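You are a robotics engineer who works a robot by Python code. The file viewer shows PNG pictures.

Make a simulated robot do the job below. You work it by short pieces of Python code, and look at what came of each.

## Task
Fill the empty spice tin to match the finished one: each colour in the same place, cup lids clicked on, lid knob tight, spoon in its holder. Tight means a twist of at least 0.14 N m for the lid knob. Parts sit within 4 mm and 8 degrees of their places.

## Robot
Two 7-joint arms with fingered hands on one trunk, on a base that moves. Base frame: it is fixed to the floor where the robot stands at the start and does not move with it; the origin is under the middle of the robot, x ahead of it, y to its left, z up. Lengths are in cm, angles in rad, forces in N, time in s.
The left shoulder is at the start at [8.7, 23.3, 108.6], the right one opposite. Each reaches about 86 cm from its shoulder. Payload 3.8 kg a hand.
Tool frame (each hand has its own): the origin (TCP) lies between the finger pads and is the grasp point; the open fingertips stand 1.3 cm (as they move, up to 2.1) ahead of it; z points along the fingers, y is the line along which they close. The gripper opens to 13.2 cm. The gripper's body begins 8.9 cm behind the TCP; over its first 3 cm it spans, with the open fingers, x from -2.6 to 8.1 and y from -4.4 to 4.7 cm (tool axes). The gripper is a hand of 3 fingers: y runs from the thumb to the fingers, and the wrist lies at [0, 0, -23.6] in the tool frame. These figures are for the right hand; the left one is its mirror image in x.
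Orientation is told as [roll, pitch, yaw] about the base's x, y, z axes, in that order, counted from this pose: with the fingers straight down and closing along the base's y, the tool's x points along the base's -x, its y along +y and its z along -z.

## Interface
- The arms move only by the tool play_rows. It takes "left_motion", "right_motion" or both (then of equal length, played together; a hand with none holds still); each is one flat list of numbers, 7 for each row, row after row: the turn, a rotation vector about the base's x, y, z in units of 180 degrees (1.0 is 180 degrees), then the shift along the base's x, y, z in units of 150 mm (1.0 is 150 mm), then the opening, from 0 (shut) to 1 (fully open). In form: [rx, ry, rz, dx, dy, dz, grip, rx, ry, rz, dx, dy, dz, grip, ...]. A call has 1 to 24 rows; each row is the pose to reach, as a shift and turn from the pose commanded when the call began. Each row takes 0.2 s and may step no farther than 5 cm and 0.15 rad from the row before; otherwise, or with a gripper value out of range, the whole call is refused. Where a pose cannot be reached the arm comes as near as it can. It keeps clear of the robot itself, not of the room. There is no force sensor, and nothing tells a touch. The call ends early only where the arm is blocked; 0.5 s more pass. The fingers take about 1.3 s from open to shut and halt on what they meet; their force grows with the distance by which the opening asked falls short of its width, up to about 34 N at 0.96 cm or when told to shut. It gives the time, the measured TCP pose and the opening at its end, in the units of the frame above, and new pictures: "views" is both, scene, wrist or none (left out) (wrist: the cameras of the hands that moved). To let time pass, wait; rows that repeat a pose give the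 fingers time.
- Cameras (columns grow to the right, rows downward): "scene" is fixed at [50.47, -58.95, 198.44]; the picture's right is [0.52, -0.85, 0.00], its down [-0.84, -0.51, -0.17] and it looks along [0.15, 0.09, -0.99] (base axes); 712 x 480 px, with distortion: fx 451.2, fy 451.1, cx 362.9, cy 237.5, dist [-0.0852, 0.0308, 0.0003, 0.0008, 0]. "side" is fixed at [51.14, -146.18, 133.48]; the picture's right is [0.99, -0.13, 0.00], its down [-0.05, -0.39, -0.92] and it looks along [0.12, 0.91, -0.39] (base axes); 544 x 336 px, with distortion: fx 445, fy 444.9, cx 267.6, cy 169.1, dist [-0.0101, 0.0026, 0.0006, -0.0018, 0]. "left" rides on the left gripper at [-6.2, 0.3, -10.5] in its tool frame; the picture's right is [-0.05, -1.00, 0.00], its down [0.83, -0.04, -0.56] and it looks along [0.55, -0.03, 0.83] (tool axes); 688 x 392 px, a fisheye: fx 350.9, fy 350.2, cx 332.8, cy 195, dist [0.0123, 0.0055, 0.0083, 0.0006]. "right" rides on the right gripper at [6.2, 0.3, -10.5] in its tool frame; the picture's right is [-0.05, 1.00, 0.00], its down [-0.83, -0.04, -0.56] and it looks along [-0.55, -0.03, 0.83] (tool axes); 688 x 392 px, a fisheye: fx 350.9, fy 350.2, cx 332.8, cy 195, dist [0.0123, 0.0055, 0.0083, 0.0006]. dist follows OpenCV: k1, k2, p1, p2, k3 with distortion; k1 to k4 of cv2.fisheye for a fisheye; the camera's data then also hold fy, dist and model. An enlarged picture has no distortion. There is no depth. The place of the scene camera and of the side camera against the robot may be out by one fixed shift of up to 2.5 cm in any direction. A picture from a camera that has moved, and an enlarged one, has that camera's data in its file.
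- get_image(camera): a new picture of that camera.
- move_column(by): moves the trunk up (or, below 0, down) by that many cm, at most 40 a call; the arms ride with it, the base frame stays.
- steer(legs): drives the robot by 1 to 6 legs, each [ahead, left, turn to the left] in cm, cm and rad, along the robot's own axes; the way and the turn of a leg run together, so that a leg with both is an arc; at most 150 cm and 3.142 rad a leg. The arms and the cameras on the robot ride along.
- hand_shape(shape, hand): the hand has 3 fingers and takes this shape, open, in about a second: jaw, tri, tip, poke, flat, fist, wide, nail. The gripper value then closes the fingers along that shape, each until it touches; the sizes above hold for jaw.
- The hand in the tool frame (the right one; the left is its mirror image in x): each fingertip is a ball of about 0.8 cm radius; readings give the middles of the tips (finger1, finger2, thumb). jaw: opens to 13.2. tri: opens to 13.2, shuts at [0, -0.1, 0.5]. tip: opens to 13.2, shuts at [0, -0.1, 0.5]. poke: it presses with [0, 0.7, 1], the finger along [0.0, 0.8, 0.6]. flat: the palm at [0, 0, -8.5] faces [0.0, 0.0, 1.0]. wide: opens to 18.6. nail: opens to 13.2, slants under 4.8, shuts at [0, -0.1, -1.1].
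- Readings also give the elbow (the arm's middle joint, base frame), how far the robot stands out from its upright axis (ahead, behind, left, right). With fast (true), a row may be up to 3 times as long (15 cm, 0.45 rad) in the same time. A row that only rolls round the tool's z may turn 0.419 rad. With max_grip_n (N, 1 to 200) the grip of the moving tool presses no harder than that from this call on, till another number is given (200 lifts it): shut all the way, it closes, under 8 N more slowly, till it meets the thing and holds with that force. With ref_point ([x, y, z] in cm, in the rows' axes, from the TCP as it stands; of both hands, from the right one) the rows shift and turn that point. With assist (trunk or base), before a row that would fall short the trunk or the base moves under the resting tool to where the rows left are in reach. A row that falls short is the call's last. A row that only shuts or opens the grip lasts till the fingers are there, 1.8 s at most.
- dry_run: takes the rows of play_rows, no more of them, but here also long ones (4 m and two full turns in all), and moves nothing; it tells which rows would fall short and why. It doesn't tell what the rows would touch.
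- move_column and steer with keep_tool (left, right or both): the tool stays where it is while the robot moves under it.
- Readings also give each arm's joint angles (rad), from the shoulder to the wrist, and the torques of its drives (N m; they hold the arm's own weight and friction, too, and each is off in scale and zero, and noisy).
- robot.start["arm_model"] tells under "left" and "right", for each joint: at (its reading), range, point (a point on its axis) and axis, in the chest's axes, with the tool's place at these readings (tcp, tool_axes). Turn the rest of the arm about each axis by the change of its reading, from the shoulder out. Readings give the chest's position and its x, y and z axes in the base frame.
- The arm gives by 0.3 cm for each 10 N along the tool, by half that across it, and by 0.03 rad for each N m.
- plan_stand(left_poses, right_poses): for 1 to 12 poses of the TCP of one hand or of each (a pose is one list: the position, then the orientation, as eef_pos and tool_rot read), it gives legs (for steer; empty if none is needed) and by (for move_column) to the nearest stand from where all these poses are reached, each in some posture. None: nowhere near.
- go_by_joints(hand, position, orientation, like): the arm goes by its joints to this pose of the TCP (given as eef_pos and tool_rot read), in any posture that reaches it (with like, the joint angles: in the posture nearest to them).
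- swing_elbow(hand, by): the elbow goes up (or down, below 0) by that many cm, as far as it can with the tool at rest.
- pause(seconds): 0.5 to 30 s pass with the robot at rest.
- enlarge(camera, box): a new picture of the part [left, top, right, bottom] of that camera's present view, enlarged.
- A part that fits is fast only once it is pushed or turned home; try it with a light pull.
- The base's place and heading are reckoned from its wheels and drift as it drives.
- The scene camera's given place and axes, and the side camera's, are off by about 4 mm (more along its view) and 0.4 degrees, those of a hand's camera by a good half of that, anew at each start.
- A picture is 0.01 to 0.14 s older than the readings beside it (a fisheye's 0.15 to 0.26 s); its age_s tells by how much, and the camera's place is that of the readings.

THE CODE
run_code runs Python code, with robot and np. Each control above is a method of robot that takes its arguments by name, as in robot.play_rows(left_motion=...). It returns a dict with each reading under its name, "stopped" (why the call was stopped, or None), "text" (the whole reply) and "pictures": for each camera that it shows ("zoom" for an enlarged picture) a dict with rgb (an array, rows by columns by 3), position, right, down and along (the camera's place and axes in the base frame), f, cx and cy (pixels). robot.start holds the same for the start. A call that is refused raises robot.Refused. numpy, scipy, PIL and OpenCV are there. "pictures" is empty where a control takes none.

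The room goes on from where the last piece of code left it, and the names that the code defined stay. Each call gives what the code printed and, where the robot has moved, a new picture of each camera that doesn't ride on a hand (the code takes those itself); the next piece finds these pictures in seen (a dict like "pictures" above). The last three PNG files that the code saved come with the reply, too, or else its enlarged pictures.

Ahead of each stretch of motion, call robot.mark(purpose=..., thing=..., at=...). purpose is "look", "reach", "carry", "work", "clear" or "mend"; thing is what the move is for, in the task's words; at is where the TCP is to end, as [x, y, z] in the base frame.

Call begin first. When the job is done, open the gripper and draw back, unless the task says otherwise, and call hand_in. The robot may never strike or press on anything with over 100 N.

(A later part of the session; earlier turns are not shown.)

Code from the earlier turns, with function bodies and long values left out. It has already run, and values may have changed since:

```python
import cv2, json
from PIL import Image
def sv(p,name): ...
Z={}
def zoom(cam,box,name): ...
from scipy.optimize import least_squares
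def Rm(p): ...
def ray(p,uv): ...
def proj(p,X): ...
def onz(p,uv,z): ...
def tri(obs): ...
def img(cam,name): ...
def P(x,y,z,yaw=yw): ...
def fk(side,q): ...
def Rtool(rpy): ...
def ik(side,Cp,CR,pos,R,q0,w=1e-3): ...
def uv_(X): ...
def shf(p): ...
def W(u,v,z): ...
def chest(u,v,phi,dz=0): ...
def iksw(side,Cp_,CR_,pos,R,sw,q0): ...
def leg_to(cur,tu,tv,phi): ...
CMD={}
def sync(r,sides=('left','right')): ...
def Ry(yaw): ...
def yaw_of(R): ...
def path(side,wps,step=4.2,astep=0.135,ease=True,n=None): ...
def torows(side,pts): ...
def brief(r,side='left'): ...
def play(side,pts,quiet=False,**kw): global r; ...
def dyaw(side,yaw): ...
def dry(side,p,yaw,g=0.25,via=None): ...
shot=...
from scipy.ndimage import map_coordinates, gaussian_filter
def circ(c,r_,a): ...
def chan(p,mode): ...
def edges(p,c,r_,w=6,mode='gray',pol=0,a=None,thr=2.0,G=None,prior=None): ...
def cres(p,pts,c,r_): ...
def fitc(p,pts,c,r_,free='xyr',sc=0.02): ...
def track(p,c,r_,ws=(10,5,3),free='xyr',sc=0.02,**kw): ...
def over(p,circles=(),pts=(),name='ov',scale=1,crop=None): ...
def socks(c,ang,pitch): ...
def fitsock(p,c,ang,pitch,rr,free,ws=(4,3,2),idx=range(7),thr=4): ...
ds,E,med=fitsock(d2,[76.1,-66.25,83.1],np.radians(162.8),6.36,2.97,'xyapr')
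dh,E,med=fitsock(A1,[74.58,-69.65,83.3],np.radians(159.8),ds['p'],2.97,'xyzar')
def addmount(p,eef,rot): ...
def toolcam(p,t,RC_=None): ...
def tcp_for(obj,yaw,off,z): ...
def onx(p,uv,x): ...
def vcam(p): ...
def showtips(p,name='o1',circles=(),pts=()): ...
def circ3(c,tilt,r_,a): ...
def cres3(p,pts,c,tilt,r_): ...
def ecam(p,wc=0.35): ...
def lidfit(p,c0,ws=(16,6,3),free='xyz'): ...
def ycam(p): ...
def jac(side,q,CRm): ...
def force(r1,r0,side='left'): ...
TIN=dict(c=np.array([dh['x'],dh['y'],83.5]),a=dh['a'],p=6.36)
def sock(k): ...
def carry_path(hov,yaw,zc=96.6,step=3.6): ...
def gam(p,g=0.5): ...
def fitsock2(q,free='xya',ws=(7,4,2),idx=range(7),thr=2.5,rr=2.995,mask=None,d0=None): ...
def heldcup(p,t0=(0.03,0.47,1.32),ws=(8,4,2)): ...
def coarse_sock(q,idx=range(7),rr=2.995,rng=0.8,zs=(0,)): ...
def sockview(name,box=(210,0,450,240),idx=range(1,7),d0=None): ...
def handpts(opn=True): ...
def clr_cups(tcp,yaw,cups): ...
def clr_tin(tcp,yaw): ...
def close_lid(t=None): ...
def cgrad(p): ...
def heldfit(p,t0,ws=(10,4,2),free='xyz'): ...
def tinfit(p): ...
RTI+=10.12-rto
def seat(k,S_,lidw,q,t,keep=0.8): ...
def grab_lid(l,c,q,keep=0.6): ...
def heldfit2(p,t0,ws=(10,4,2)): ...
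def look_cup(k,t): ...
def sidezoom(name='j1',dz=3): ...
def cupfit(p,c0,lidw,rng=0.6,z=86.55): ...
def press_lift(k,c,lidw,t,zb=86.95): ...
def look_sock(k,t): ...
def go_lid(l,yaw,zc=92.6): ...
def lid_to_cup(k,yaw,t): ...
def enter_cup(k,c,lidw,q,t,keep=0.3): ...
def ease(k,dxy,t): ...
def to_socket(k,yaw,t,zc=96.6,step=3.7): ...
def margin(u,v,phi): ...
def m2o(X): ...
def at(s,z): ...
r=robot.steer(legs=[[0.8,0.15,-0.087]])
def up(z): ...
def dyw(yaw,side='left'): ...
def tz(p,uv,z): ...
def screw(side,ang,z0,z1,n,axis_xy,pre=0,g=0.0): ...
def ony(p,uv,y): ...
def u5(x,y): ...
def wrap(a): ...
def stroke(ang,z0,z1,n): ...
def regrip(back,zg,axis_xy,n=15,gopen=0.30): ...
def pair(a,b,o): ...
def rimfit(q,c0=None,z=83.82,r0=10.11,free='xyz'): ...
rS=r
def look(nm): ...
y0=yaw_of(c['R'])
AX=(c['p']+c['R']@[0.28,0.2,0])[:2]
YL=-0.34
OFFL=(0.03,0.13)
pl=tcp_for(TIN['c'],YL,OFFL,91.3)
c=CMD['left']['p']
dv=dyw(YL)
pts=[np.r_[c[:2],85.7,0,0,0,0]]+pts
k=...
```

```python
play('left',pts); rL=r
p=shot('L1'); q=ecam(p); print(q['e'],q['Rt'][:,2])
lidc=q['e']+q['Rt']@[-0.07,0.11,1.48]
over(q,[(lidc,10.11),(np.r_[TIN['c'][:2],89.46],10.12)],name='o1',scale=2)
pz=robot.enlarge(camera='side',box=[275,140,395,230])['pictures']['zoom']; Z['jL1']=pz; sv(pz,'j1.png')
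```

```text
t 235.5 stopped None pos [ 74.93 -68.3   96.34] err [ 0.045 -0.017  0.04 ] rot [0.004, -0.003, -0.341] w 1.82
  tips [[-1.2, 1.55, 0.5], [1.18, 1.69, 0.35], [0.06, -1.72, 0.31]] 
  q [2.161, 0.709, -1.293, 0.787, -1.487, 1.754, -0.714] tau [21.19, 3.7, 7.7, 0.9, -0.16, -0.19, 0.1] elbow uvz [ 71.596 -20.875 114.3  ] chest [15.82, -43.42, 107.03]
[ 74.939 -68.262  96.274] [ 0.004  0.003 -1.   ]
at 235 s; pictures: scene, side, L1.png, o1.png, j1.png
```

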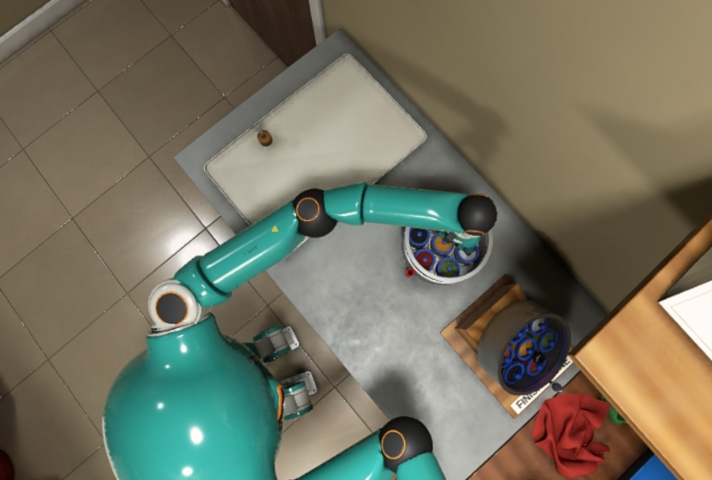

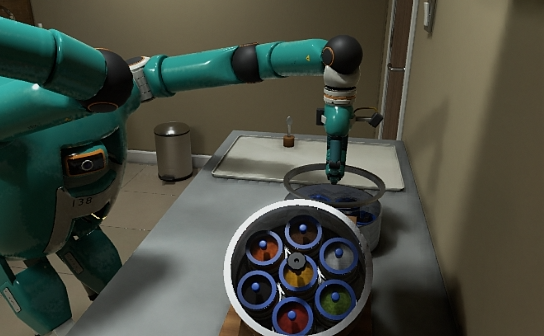

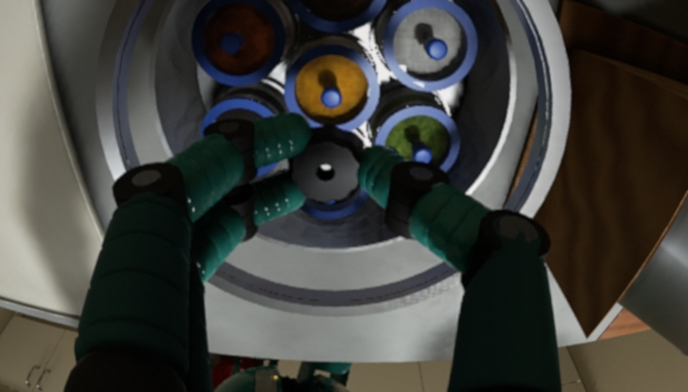

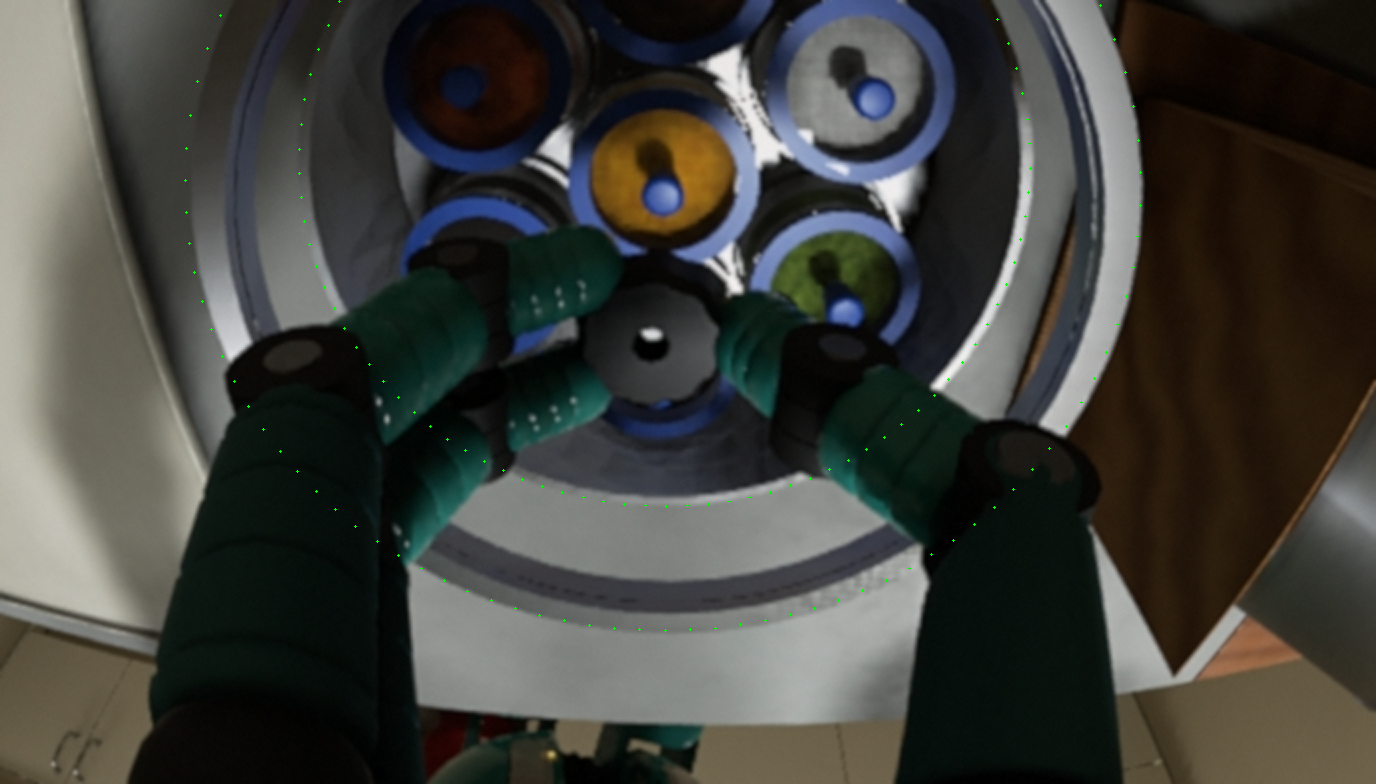

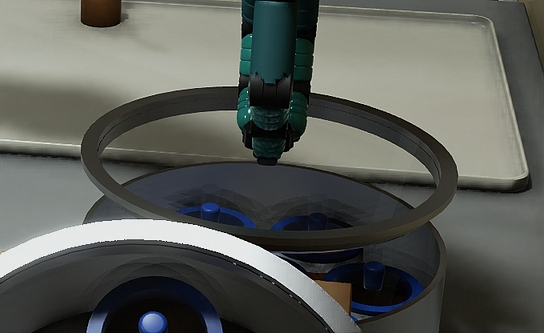

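```python
def circT(x,r_,a):
    # x: cx,cy,cz,sx,sy (slopes)
    n=np.array([-x[3],-x[4],1.]); n/=np.linalg.norm(n); u=np.cross([0,1,0],n); u/=np.linalg.norm(u); v=np.cross(n,u)
    return x[:3]+r_*(np.cos(a)[:,None]*u+np.sin(a)[:,None]*v)
def edgesT(p,x,r_,w,a,G,pol=0,thr=1.5):
    P0=proj(p,circT(x,r_,a)); T=proj(p,circT(x,r_,a+1e-3))-P0; N=np.c_[T[:,1],-T[:,0]]; N/=np.linalg.norm(N,axis=1)[:,None]
    O=proj(p,circT(x,r_+.05,a))-P0; N*=np.sign((N*O).sum(1))[:,None]
    s=np.arange(-w-1,w+1.01,0.25); Q=P0[:,None]+s[None,:,None]*N[:,None]
    v=map_coordinates(G,[Q[...,1],Q[...,0]],order=1,cval=np.nan); g=(v[:,8:]-v[:,:-8])/2; ss=s[4:-4]
    g=np.abs(g) if pol==0 else g*pol; ok=np.isfinite(g).all(1); g=np.nan_to_num(g); j=g.argmax(1); m=g[np.arange(len(a)),j]; ok&=(m>thr)&(j>0)&(j<len(ss)-1)
    return (P0+ss[j][:,None]*N)[ok]
def resT(p,pts,x,r_):
    a=np.linspace(0,2*np.pi,721); C=proj(p,circT(x,r_,a)); D=pts[:,None]-C[None,:-1]; j=(D**2).sum(2).argmin(1); T=C[j+1]-C[j]; T/=np.linalg.norm(T,axis=1)[:,None]; d=pts-C[j]
    return d[:,0]*T[:,1]-d[:,1]*T[:,0]
def fitT(p,x,r_,ws,a,free=(0,1,2,3,4),mode='log',pol=0):
    G=chan(p,mode); x=np.array(x,float); free=list(free)
    for w in ws:
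        pts=edgesT(p,x,r_,w,a,G,pol)
        def f(y): z=x.copy(); z[free]=y; return resT(p,pts,z,r_)
        s=least_squares(f,x[free],loss='cauchy',f_scale=0.4); x[free]=s.x
    return x,pts[np.abs(s.fun)<1],float(np.median(np.abs(s.fun)))
A360=np.linspace(0,2*np.pi,240,endpoint=False)
q=ecam(Z['L1'])
xl,il,ml=fitT(q,np.r_[lidc,0,0],10.11,(4,2,2),A360); print('hand lid',xl,len(il),ml)
xl0,il0,ml0=fitT(q,np.r_[lidc,0,0],10.11,(4,2,2),A360,free=(0,1,2)); print('hand lid level',xl0,len(il0),ml0)
q7_=ecam(Z['S17']); x7,i7,m7=fitT(q7_,np.r_[65.97,-26.22,83.84,0,0],10.11,(3,2,2),A360); print('on tray',x7,len(i7),m7, q7_['Rt'].T@(x7[:3]-q7_['e']),' now',q['Rt'].T@(xl[:3]-q['e']))
ct,_,it=tinfit(Z['L1']); print('tin',ct,len(it))
xt,it2,mt=fitT(q,np.r_[ct,0,0],RTI,(2,2),A360,free=(0,1,2)); print('tin inner',xt,len(it2),mt)
over(q,[(ct,10.12),(ct,RTI)],[il,it2],name='o1',scale=2)
# side
J=Z['jL1']; o=np.array([ds['x']-dh['x'],ds['y']-dh['y'],1.05])
xs,is_,ms=fitT(J,np.r_[lidc+o+[0,0,0],0,0],10.11,(10,5,3),np.linspace(-0.1,3.2,120),free=(0,2,3,4),mode='gray'); print('side lid',xs,len(is_),ms)
over(J,[],[is_,proj(J,circT(xs,10.11,A360[::4]))],name='j1',scale=2)
```

```text
hand lid [ 74.898 -68.099  94.8    -0.002  -0.02 ] 124 0.23878519415296195
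hand lid level [ 74.892 -68.253  94.789   0.      0.   ] 122 0.4929959501485567
on tray [ 65.814 -26.107  83.869   0.015  -0.012] 110 0.23326059644306374 [0.12  0.131 1.443]  now [0.097 0.134 1.474]
tin [ 75.011 -68.185  89.45 ] 82
tin inner [ 75.008 -68.189  89.432   0.      0.   ] 125 0.2586625012594831
side lid [ 75.399 -66.342  95.767  -0.015  -0.022] 99 0.18310396137716461
at 235 s; pictures: o1.png, j1.png
```

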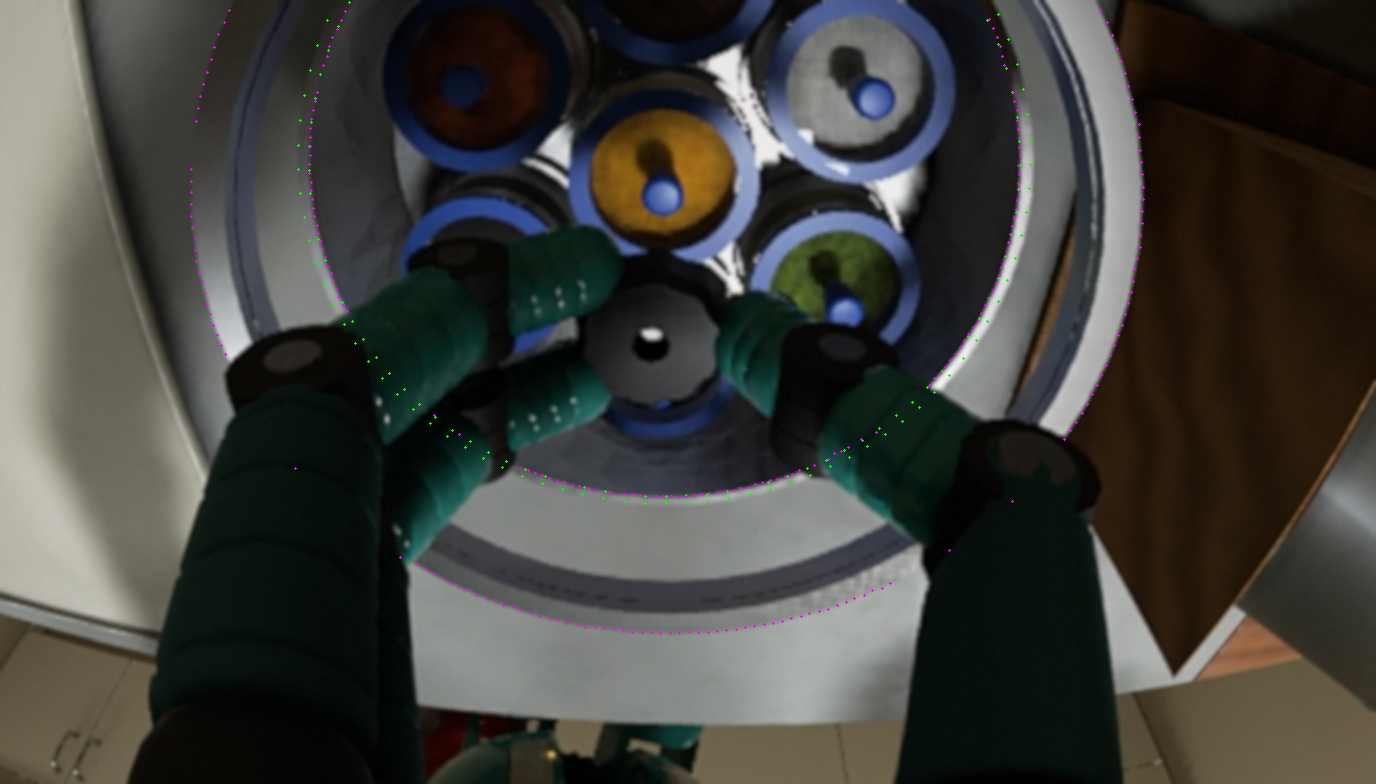

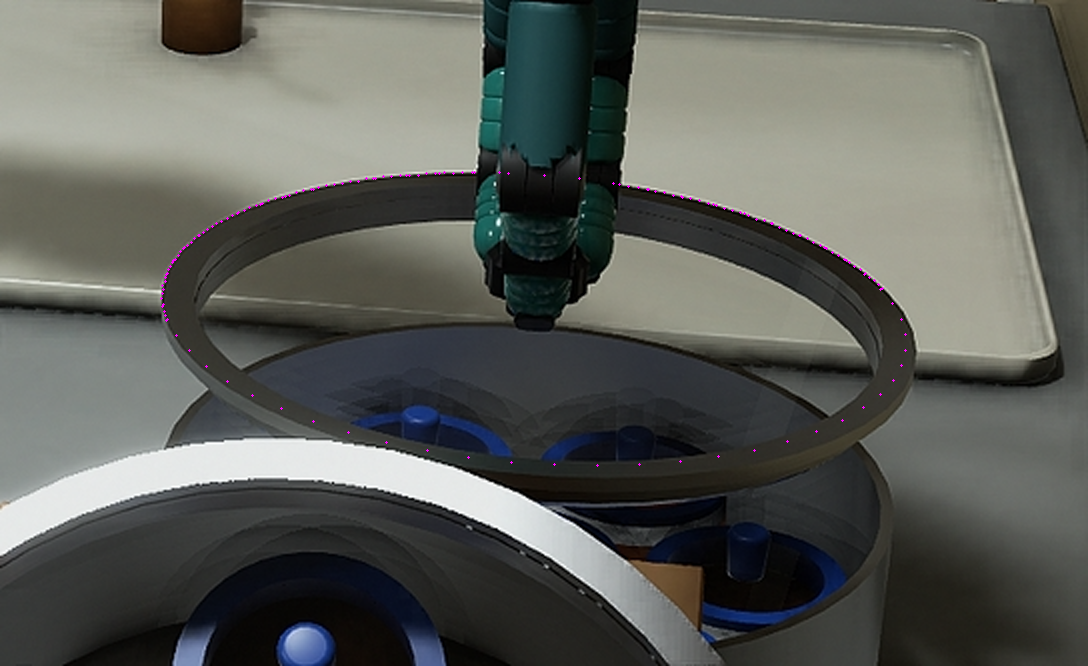

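```python
xt2,i2,m2=fitT(q,xt,RTI,(2,2),A360); print('hand tin free',xt2,len(i2),m2)
n=np.array([-xt2[3],-xt2[4],1]); print('hand: lid - tin axis',xl[:3]-xt2[:3]-n*(xl[2]-xt2[2]),'rel tilt',xl[3:]-xt2[3:])
# side: tin's far outer edge and right side
a_=np.r_[np.linspace(-0.9,0.2,50),np.linspace(0.9,2.0,50),np.linspace(2.45,2.8,20)]
xst,ist,mst=fitT(J,np.r_[xs[0],xs[1],xs[2]-5.35,0,0],10.12,(5,3,2),a_,free=(0,2),mode='log'); print('side tin',xst,len(ist),mst)
xst2,ist2,mst2=fitT(J,xst,10.12,(2,2),a_,free=(0,2,3,4),mode='log'); print('side tin free',xst2,len(ist2),mst2)
over(J,[],[ist,proj(J,circT(xst,10.12,A360[::4]))],name='j1',scale=2)
# scene
S0=Z['t1']; S1_=robot.enlarge(camera='scene',box=[392,190,498,296])['pictures']['zoom']; Z['t3']=S1_
c0=onz(S0,[533/1.5,354/1.5],90.8); x0,i0,m0=fitT(S0,np.r_[c0,0,0],10.12,(6,3,2),A360,free=(0,1,2)); print('scene tin',x0,len(i0),m0)
x1,i1,m1=fitT(S1_,x0+[0,0,5.35,-0.017,-0.016],10.11,(5,3,2),A360,free=(0,1)); print('scene lid',x1,len(i1),m1)
over(S1_,[],[i1,proj(S1_,circT(x1,10.11,A360[::4]))],name='o1',scale=2)
```

```text
hand tin free [ 75.107 -68.264  89.413  -0.015   0.012] 122 0.23741451142633663
hand: lid - tin axis [-0.287  0.229  0.   ] rel tilt [ 0.013 -0.032]
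side tin [ 75.513 -66.342  90.539   0.      0.   ] 77 0.26394130182869463
side tin free [ 75.603 -66.342  90.512  -0.012   0.004] 94 0.2573995526545214
scene tin [ 75.942 -66.749  90.929   0.      0.   ] 238 0.23099422672854159
scene lid [ 75.756 -66.678  96.279  -0.017  -0.016] 98 0.4587568851272876
at 235 s; pictures: j1.png, o1.png
```

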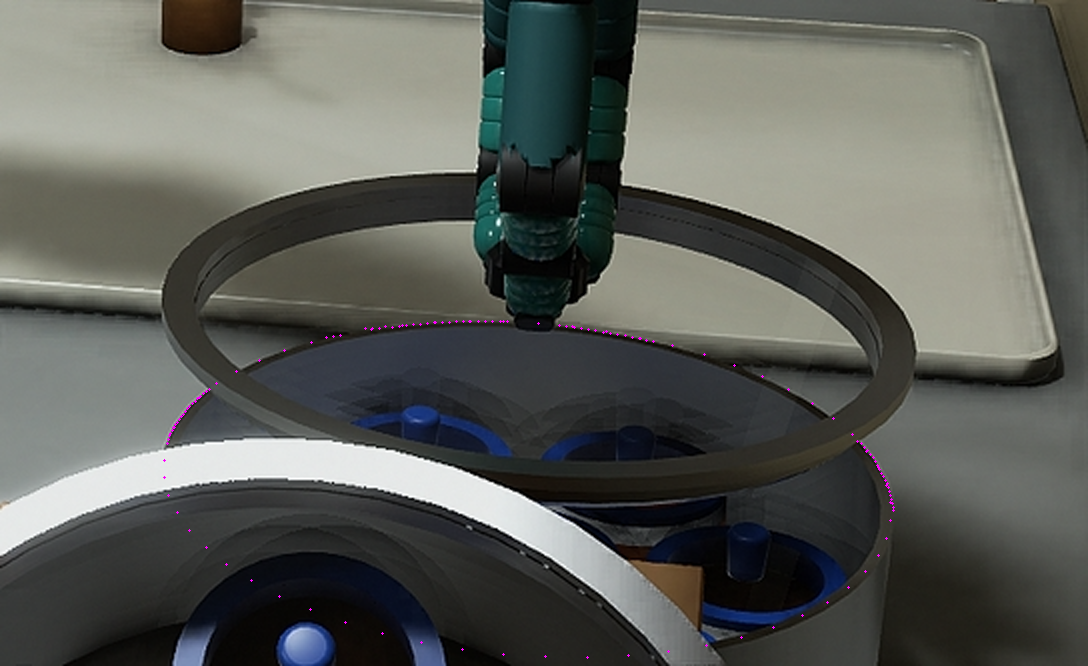

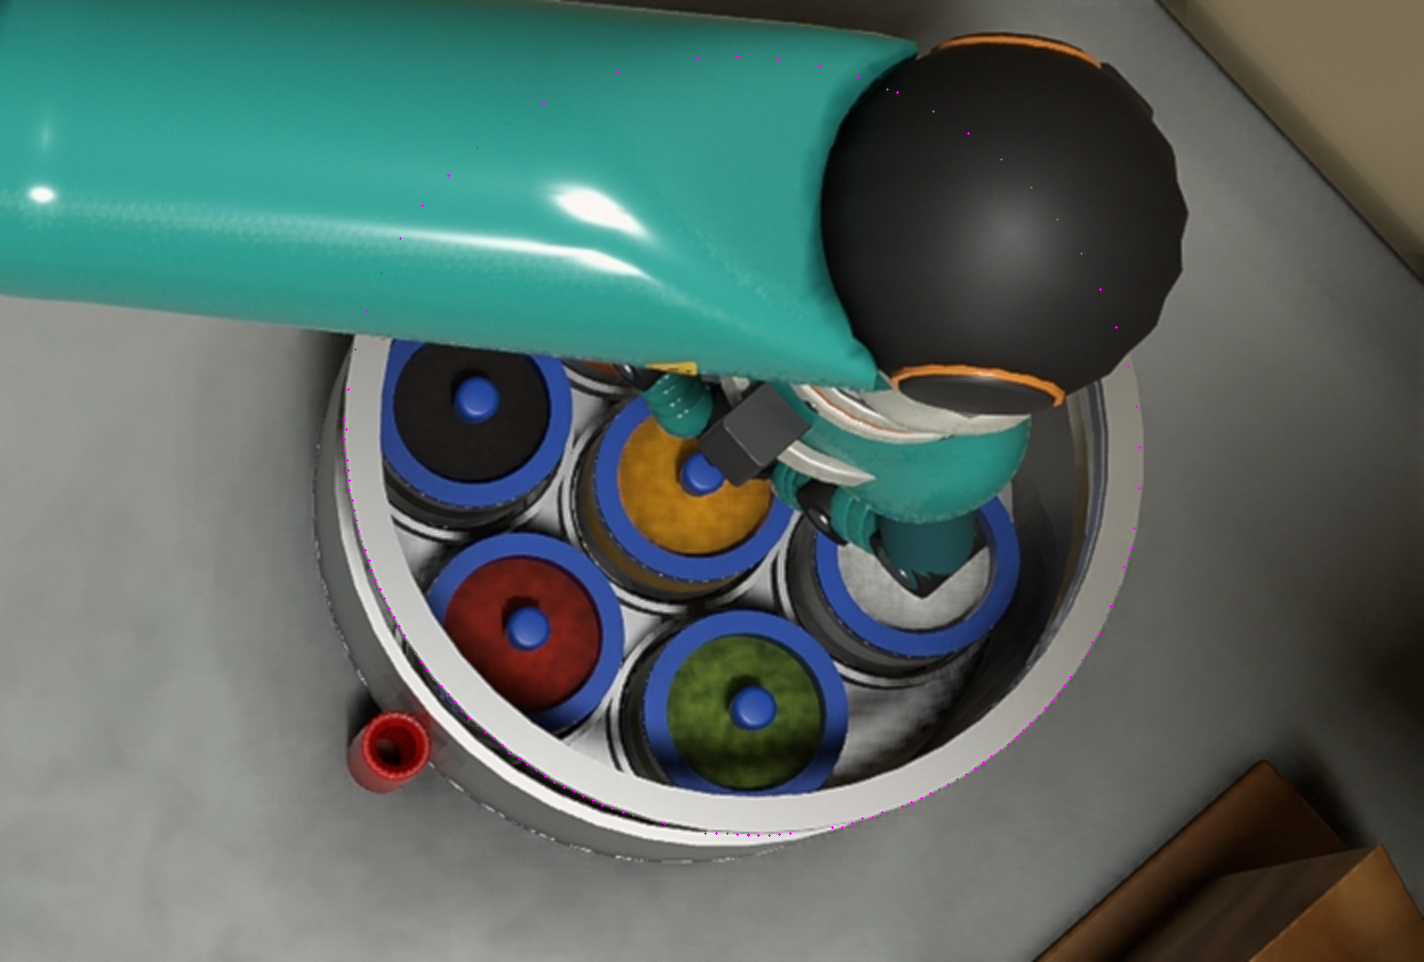

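```python
c=CMD['left']['p'].copy(); t=c+[0.17,-0.14,0]; rv=np.array([0.02,-0.005,0])
pts=[np.r_[c[:2]+(t-c)[:2]*s,z,rv*s,0] for s,z in ((0.5,95.4),(1,94.0),(1,93.0),(1,92.65),(1,92.55))]
play('left',pts); rL=r
def lidcheck(nm,dz):
    p=shot(nm); q=ecam(p); print('e',q['e'])
    lc=q['e']+q['Rt']@[0.097,0.134,1.474]; xl_,il,ml=fitT(q,np.r_[lc,0,-0.0],10.11,(3,2,2),A360); print('hand lid',xl_,len(il),ml)
    J=robot.enlarge(camera='side',box=[275,140,395,230])['pictures']['zoom']; Z['j'+nm]=J
    xs_,is_,ms=fitT(J,np.r_[xst2[:2],xst2[2]+dz,-0.012,0.004],10.11,(8,4,2),np.linspace(-0.1,3.0,120),free=(0,2,3,4),mode='gray',pol=1); print('side lid - tin',xs_-xst2,len(is_),ms)
    over(J,[],[is_],name='j1',scale=2)
    S=robot.enlarge(camera='scene',box=[392,190,498,296])['pictures']['zoom']; Z['t'+nm]=S
    x1,i1,m1=fitT(S,x0+[0,0,dz,0,0],10.11,(4,3,2),A360,free=(0,1)); print('scene lid - tin',x1-x0,len(i1),m1)
    over(S,[],[i1],name='o1',scale=2)
    return q
def cupfit(q):
    out=[]
    for k,c_ in CUPS.items():
        try:
            c2,r2,inl,med=track(q,c_,RCL,ws=(4,2,2),free='xy',mode='blue',pol=-1); out.append((k,c2,len(inl)))
        except Exception as e: print(k,e)
    return out
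q=lidcheck('L2',ecam(Z['L1'])['e'][2]*0+5.3-(96.3-r['left_eef_pos'][2]))
```

```text
t 236.8 stopped None pos [ 75.03 -68.41  92.37] err [-0.025  0.013 -0.18 ] rot [0.016, -0.001, -0.341] w 1.82
  tips [[-1.2, 1.55, 0.5], [1.18, 1.69, 0.35], [0.07, -1.65, 0.43]] 
  q [2.101, 0.698, -1.307, 0.81, -1.506, 1.696, -0.702] tau [21.27, 3.39, 8.4, 0.89, -0.23, -0.14, 0.0] elbow uvz [ 72.001 -20.604 111.98 ] chest [15.82, -43.42, 107.03]
e [ 75.102 -68.408  92.323]
hand lid [ 75.086 -68.189  90.842   0.     -0.011] 119 0.2277871730351523
side lid - tin [ 0.097  0.     1.336  0.004 -0.024] 96 0.25088250694905
scene lid - tin [-0.031 -0.074  1.37   0.     0.   ] 53 0.7112832623100949
at 237 s; pictures: scene, side, L2.png, j1.png, o1.png
```

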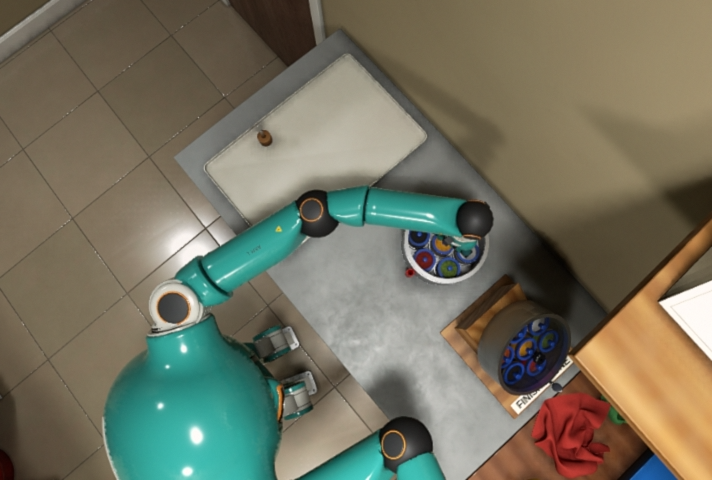

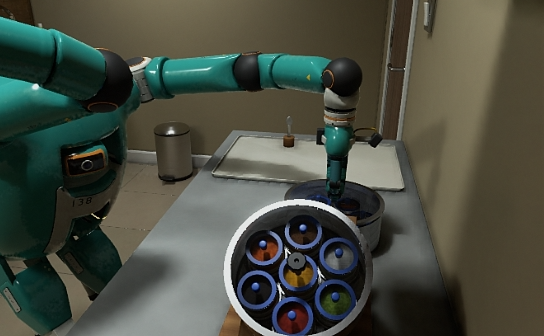

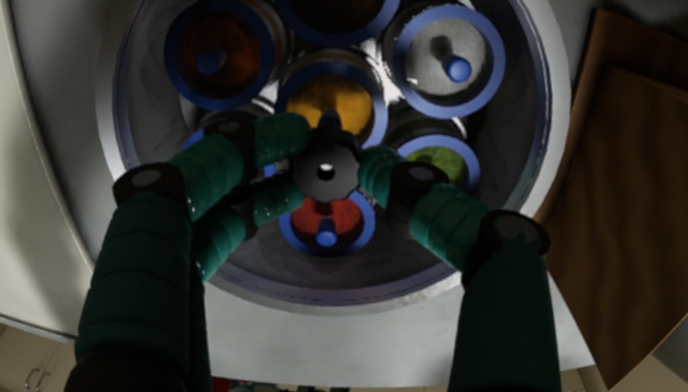

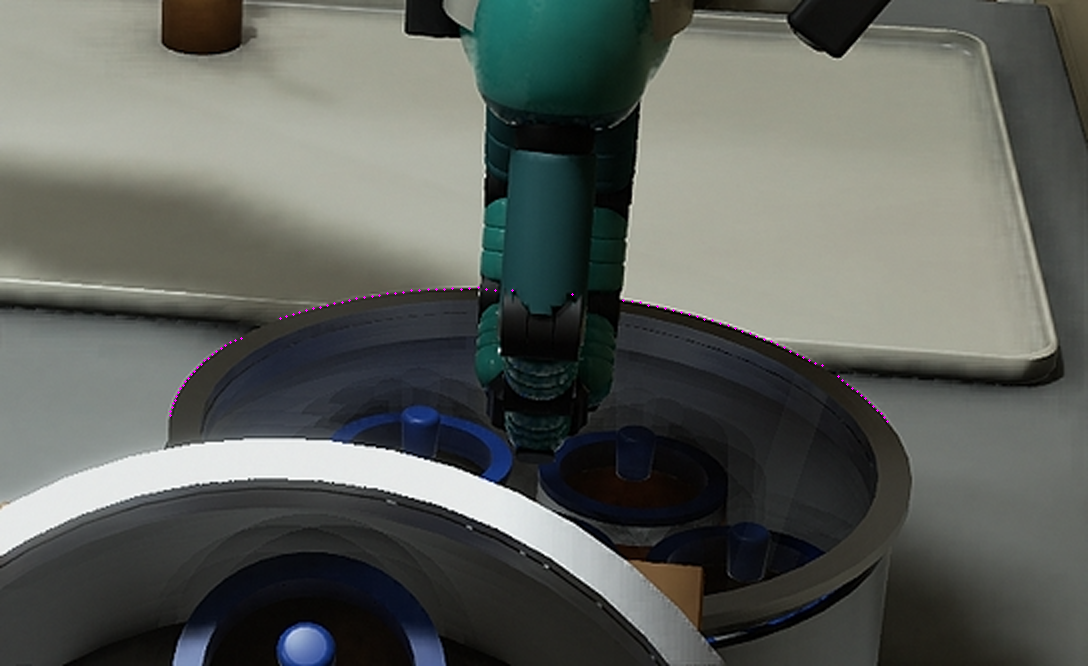

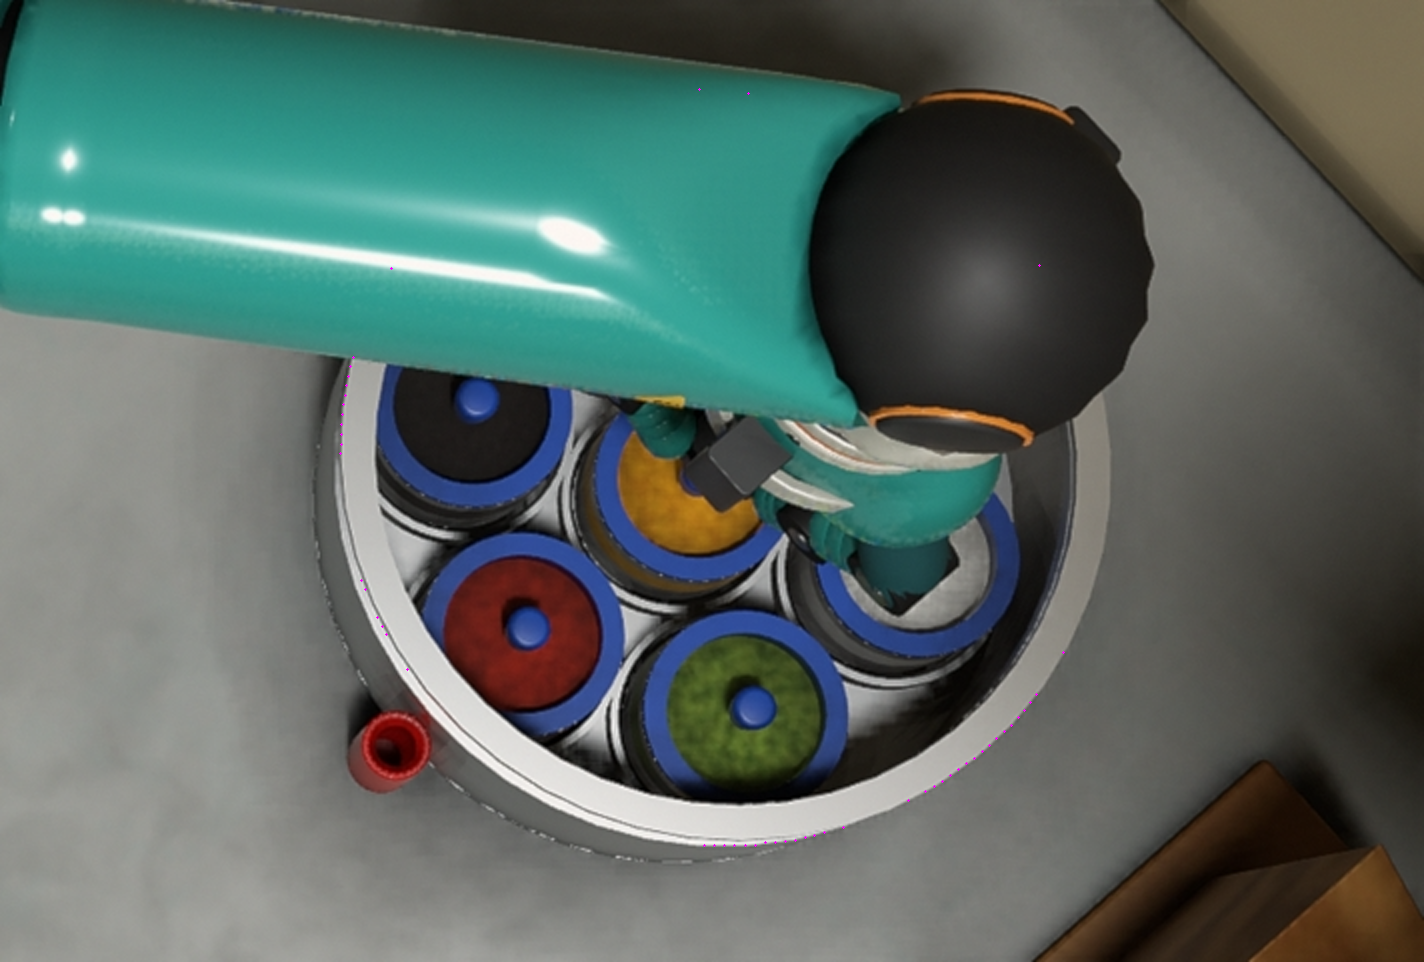

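```python
c=CMD['left']['p'].copy(); t=c+[-0.03,0.0,0]
pts=[np.r_[t[:2],z,0,0,0,0] for z in (92.2,91.8,91.4,91.1,90.95)]
play('left',pts); print('F',force(r,rL))
q=lidcheck('L3',0.35)
```

```text
t 238.1 stopped None pos [ 74.96 -68.4   91.43] err [-0.065  0.023  0.48 ] rot [0.013, -0.005, -0.337] w 1.84
  tips [[-1.2, 1.55, 0.5], [1.18, 1.69, 0.35], [0.02, -1.68, 0.33]] 
  q [2.084, 0.707, -1.307, 0.838, -1.51, 1.679, -0.688] tau [15.15, 1.97, 5.94, 1.37, 0.12, -0.26, 0.07] elbow uvz [ 72.078 -20.326 111.73 ] chest [15.75, -43.38, 106.89]
F [ 0.912  0.66  10.632]
e [ 75.006 -68.376  91.439]
hand lid [ 75.015 -68.161  90.032   0.012  -0.009] 123 0.24873312738200987
side lid - tin [-0.065  0.     0.563  0.013 -0.017] 88 0.2388364385246197
scene lid - tin [-0.023 -0.019  0.35   0.     0.   ] 92 0.42228336229873453
at 238 s; pictures: scene, side, L3.png, j1.png, o1.png
```

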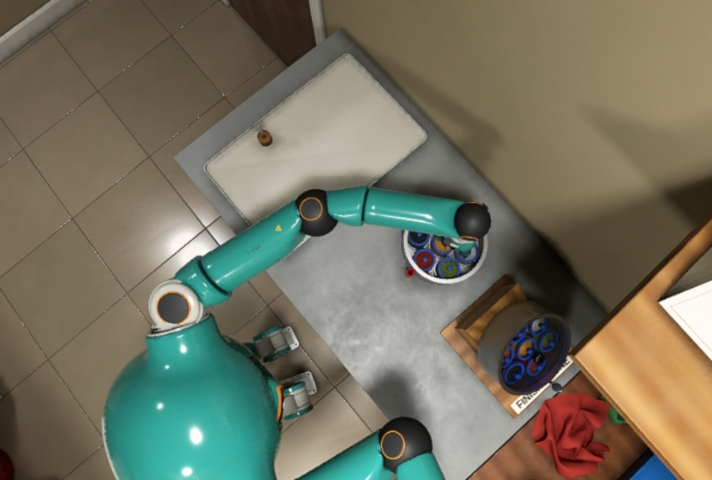

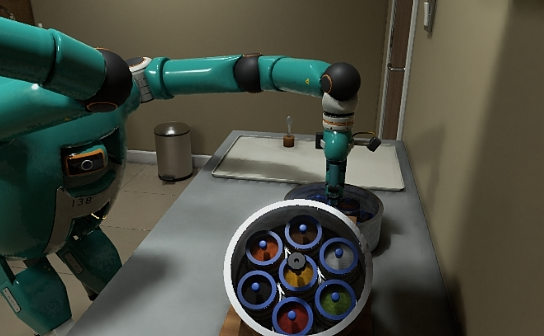

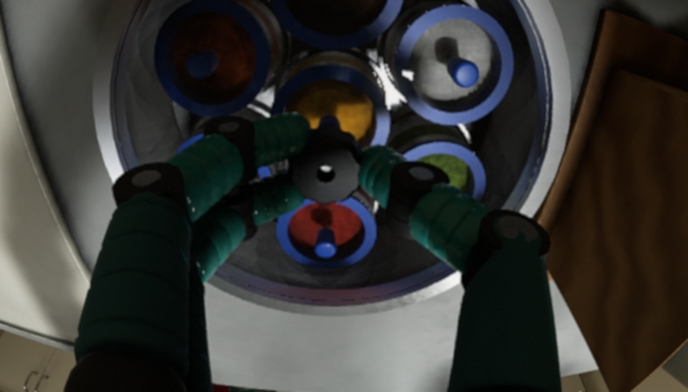

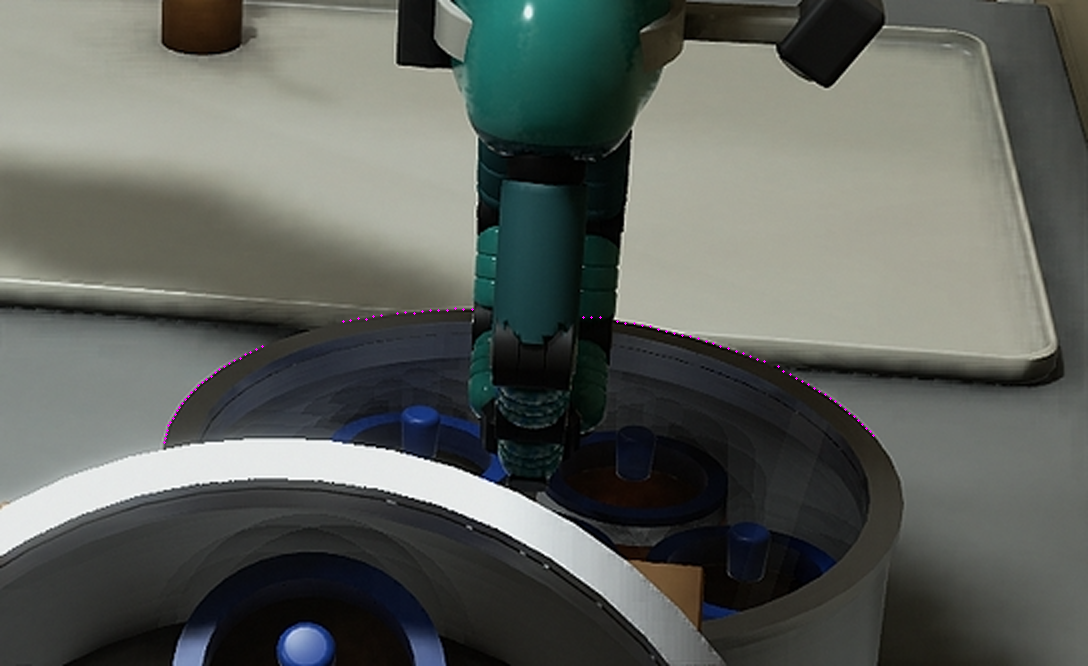

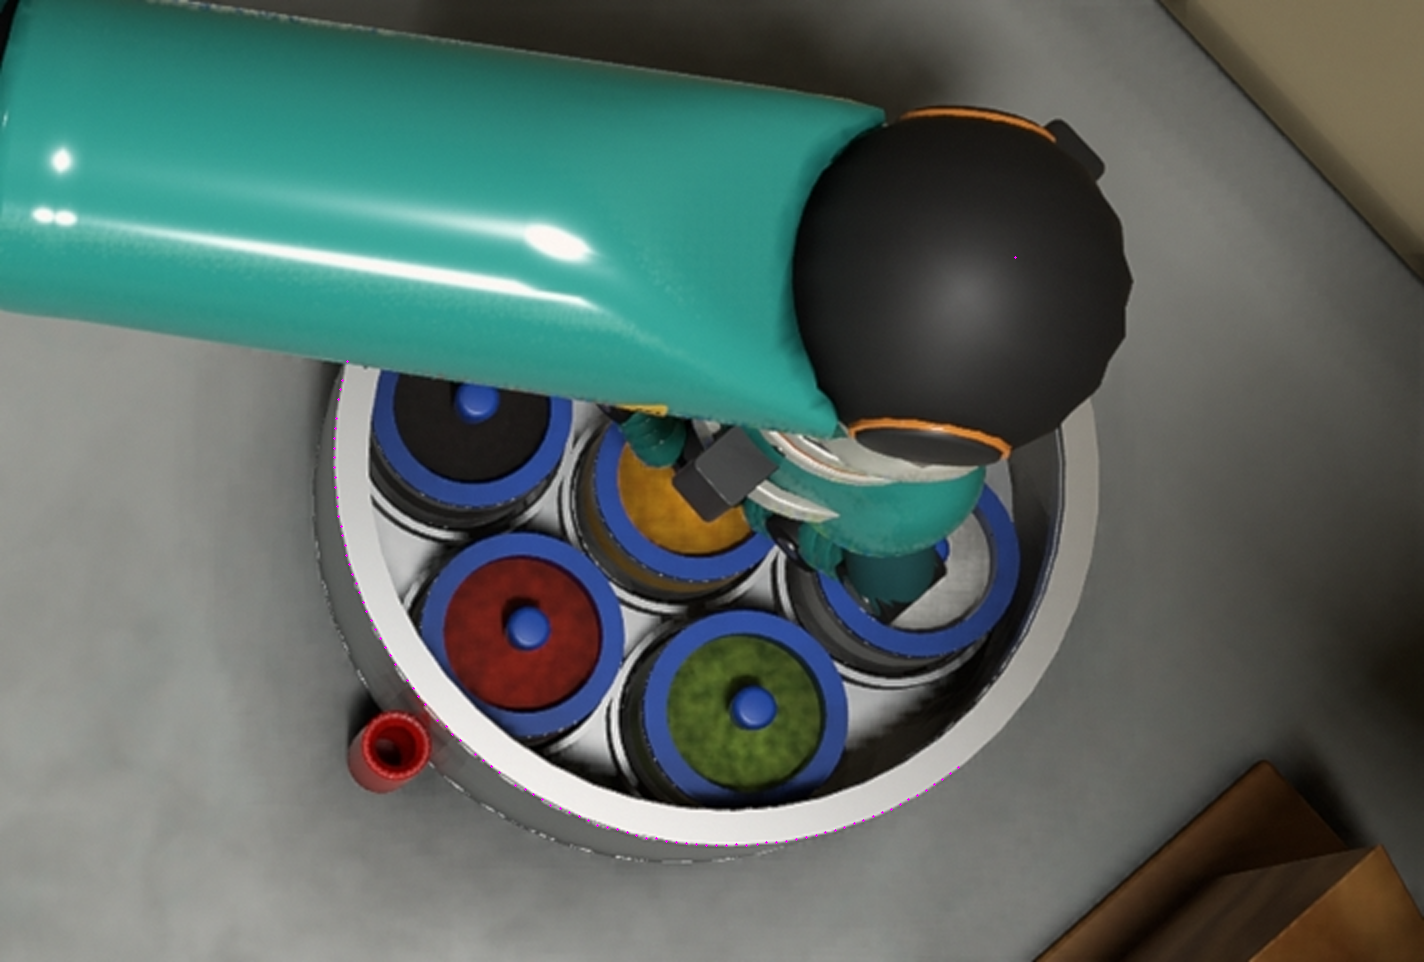

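```python
def bright(p,name,g=0.55,s=1):
    I=np.clip((np.asarray(p['rgb'])/255.)**g*255,0,255).astype(np.uint8)
    if s!=1: I=cv2.resize(I,None,fx=s,fy=s,interpolation=cv2.INTER_CUBIC)
    Image.fromarray(I).save(name+'.png')
p=robot.enlarge(camera='side',box=[350,195,392,235])['pictures']['zoom']; Z['seam']=p; bright(p,'j1',0.6,2)
p=robot.enlarge(camera='scene',box=[400,245,445,290])['pictures']['zoom']; Z['seam2']=p; bright(p,'j2',1.3,2)
bright(Z['jL1'],'j3',0.6,2)
```

```text
at 238 s; pictures: j1.png, j2.png, j3.png
```

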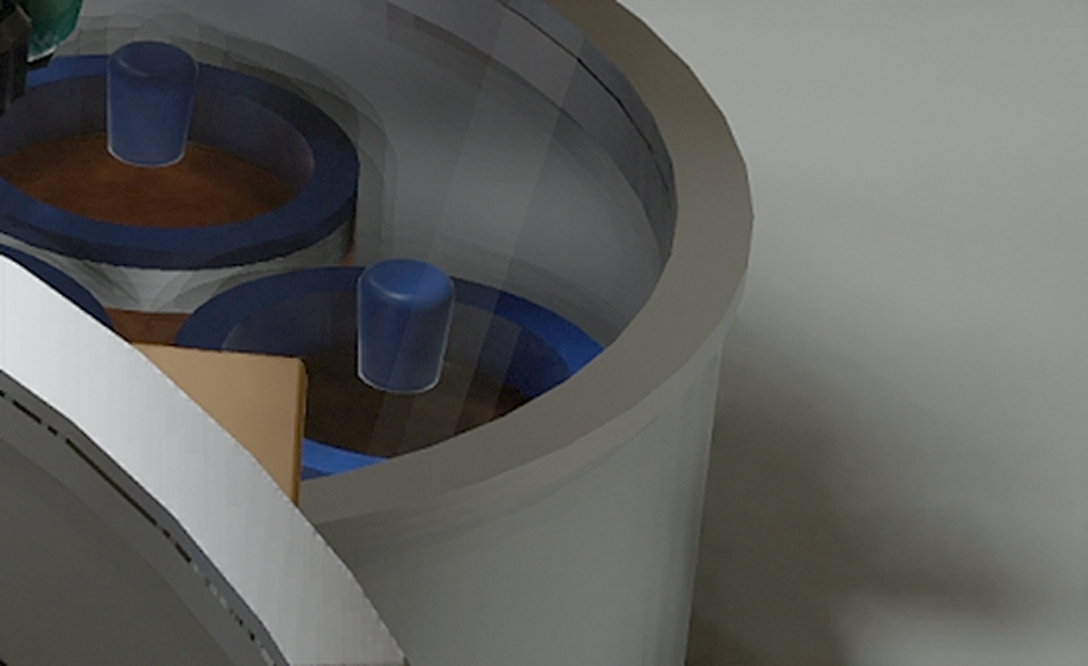

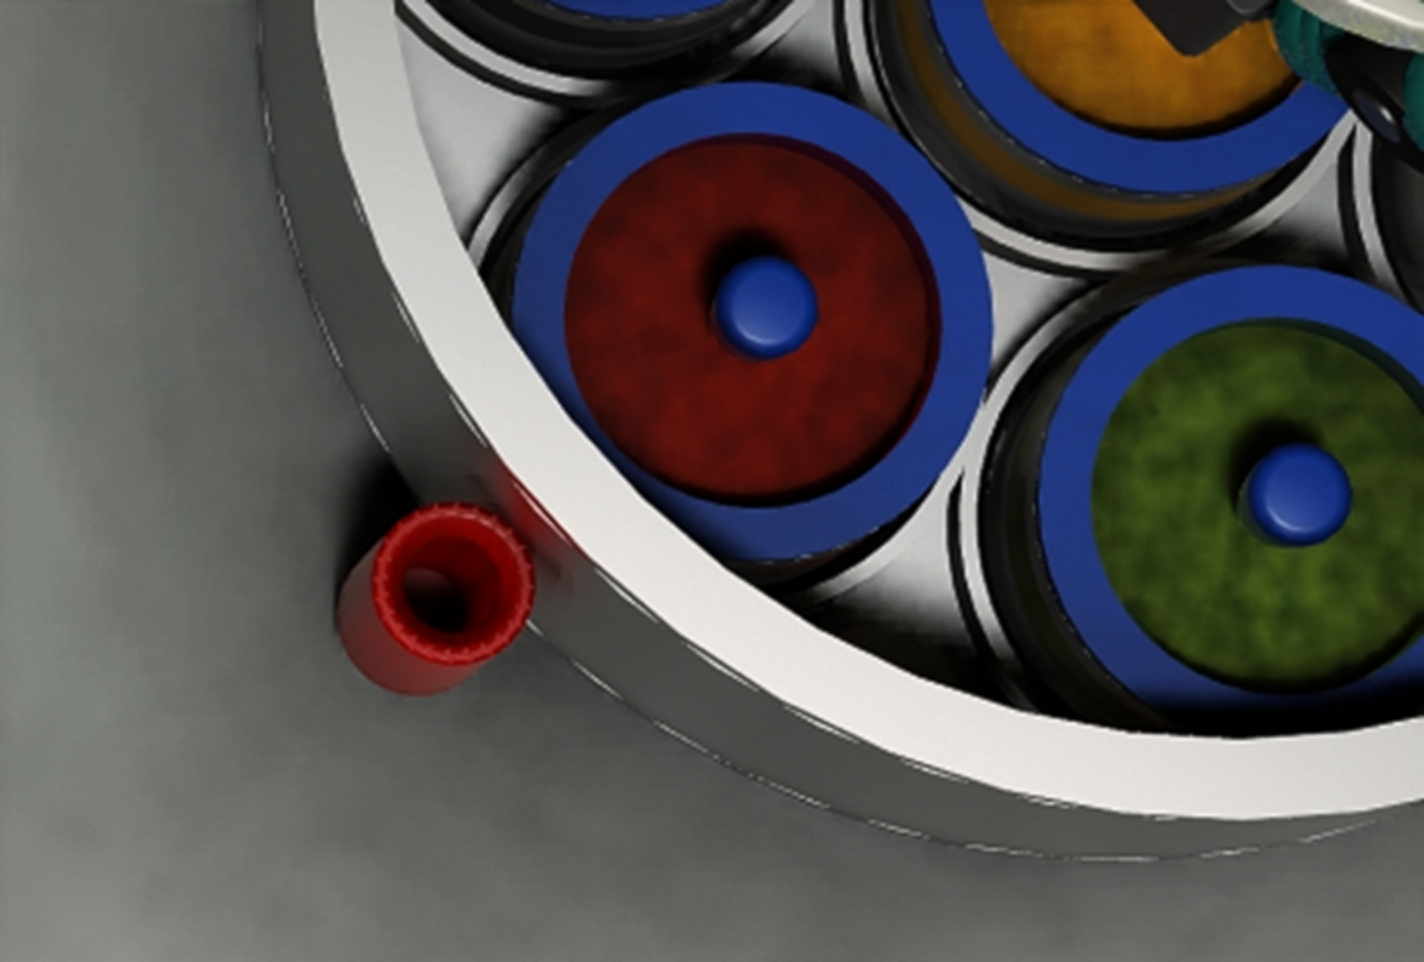

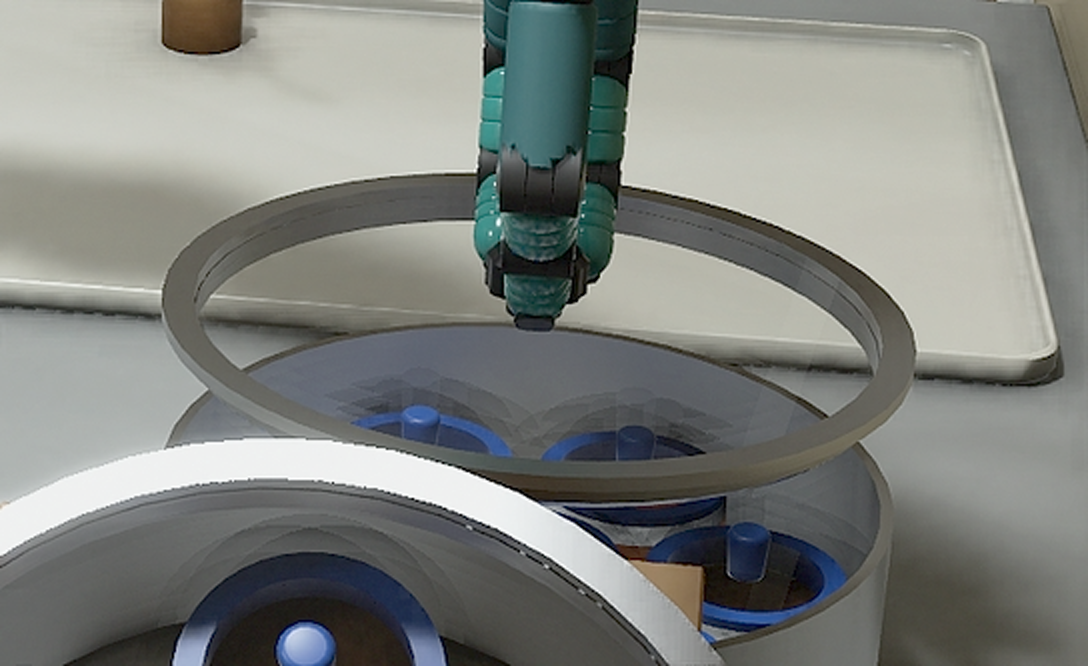

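```python
p=robot.enlarge(camera='side',box=[272,110,308,152])['pictures']['zoom']; Z['sp1']=p; bright(p,'j1',0.6,3); print(p['f'],p['rgb'].shape)
p=robot.enlarge(camera='scene',box=[248,118,280,150])['pictures']['zoom']; Z['sp2']=p; bright(p,'j2',0.8,2); print(p['f'],p['rgb'].shape)
p=robot.enlarge(camera='scene',box=[535,368,580,405])['pictures']['zoom']; Z['sp3']=p; bright(p,'j3',0.7,2); print(p['f'],p['rgb'].shape)
```

```text
3518.1 (333, 544, 3)
6604.7 (481, 712, 3)
5511.2 (481, 712, 3)
at 238 s; pictures: j1.png, j2.png, j3.png
```

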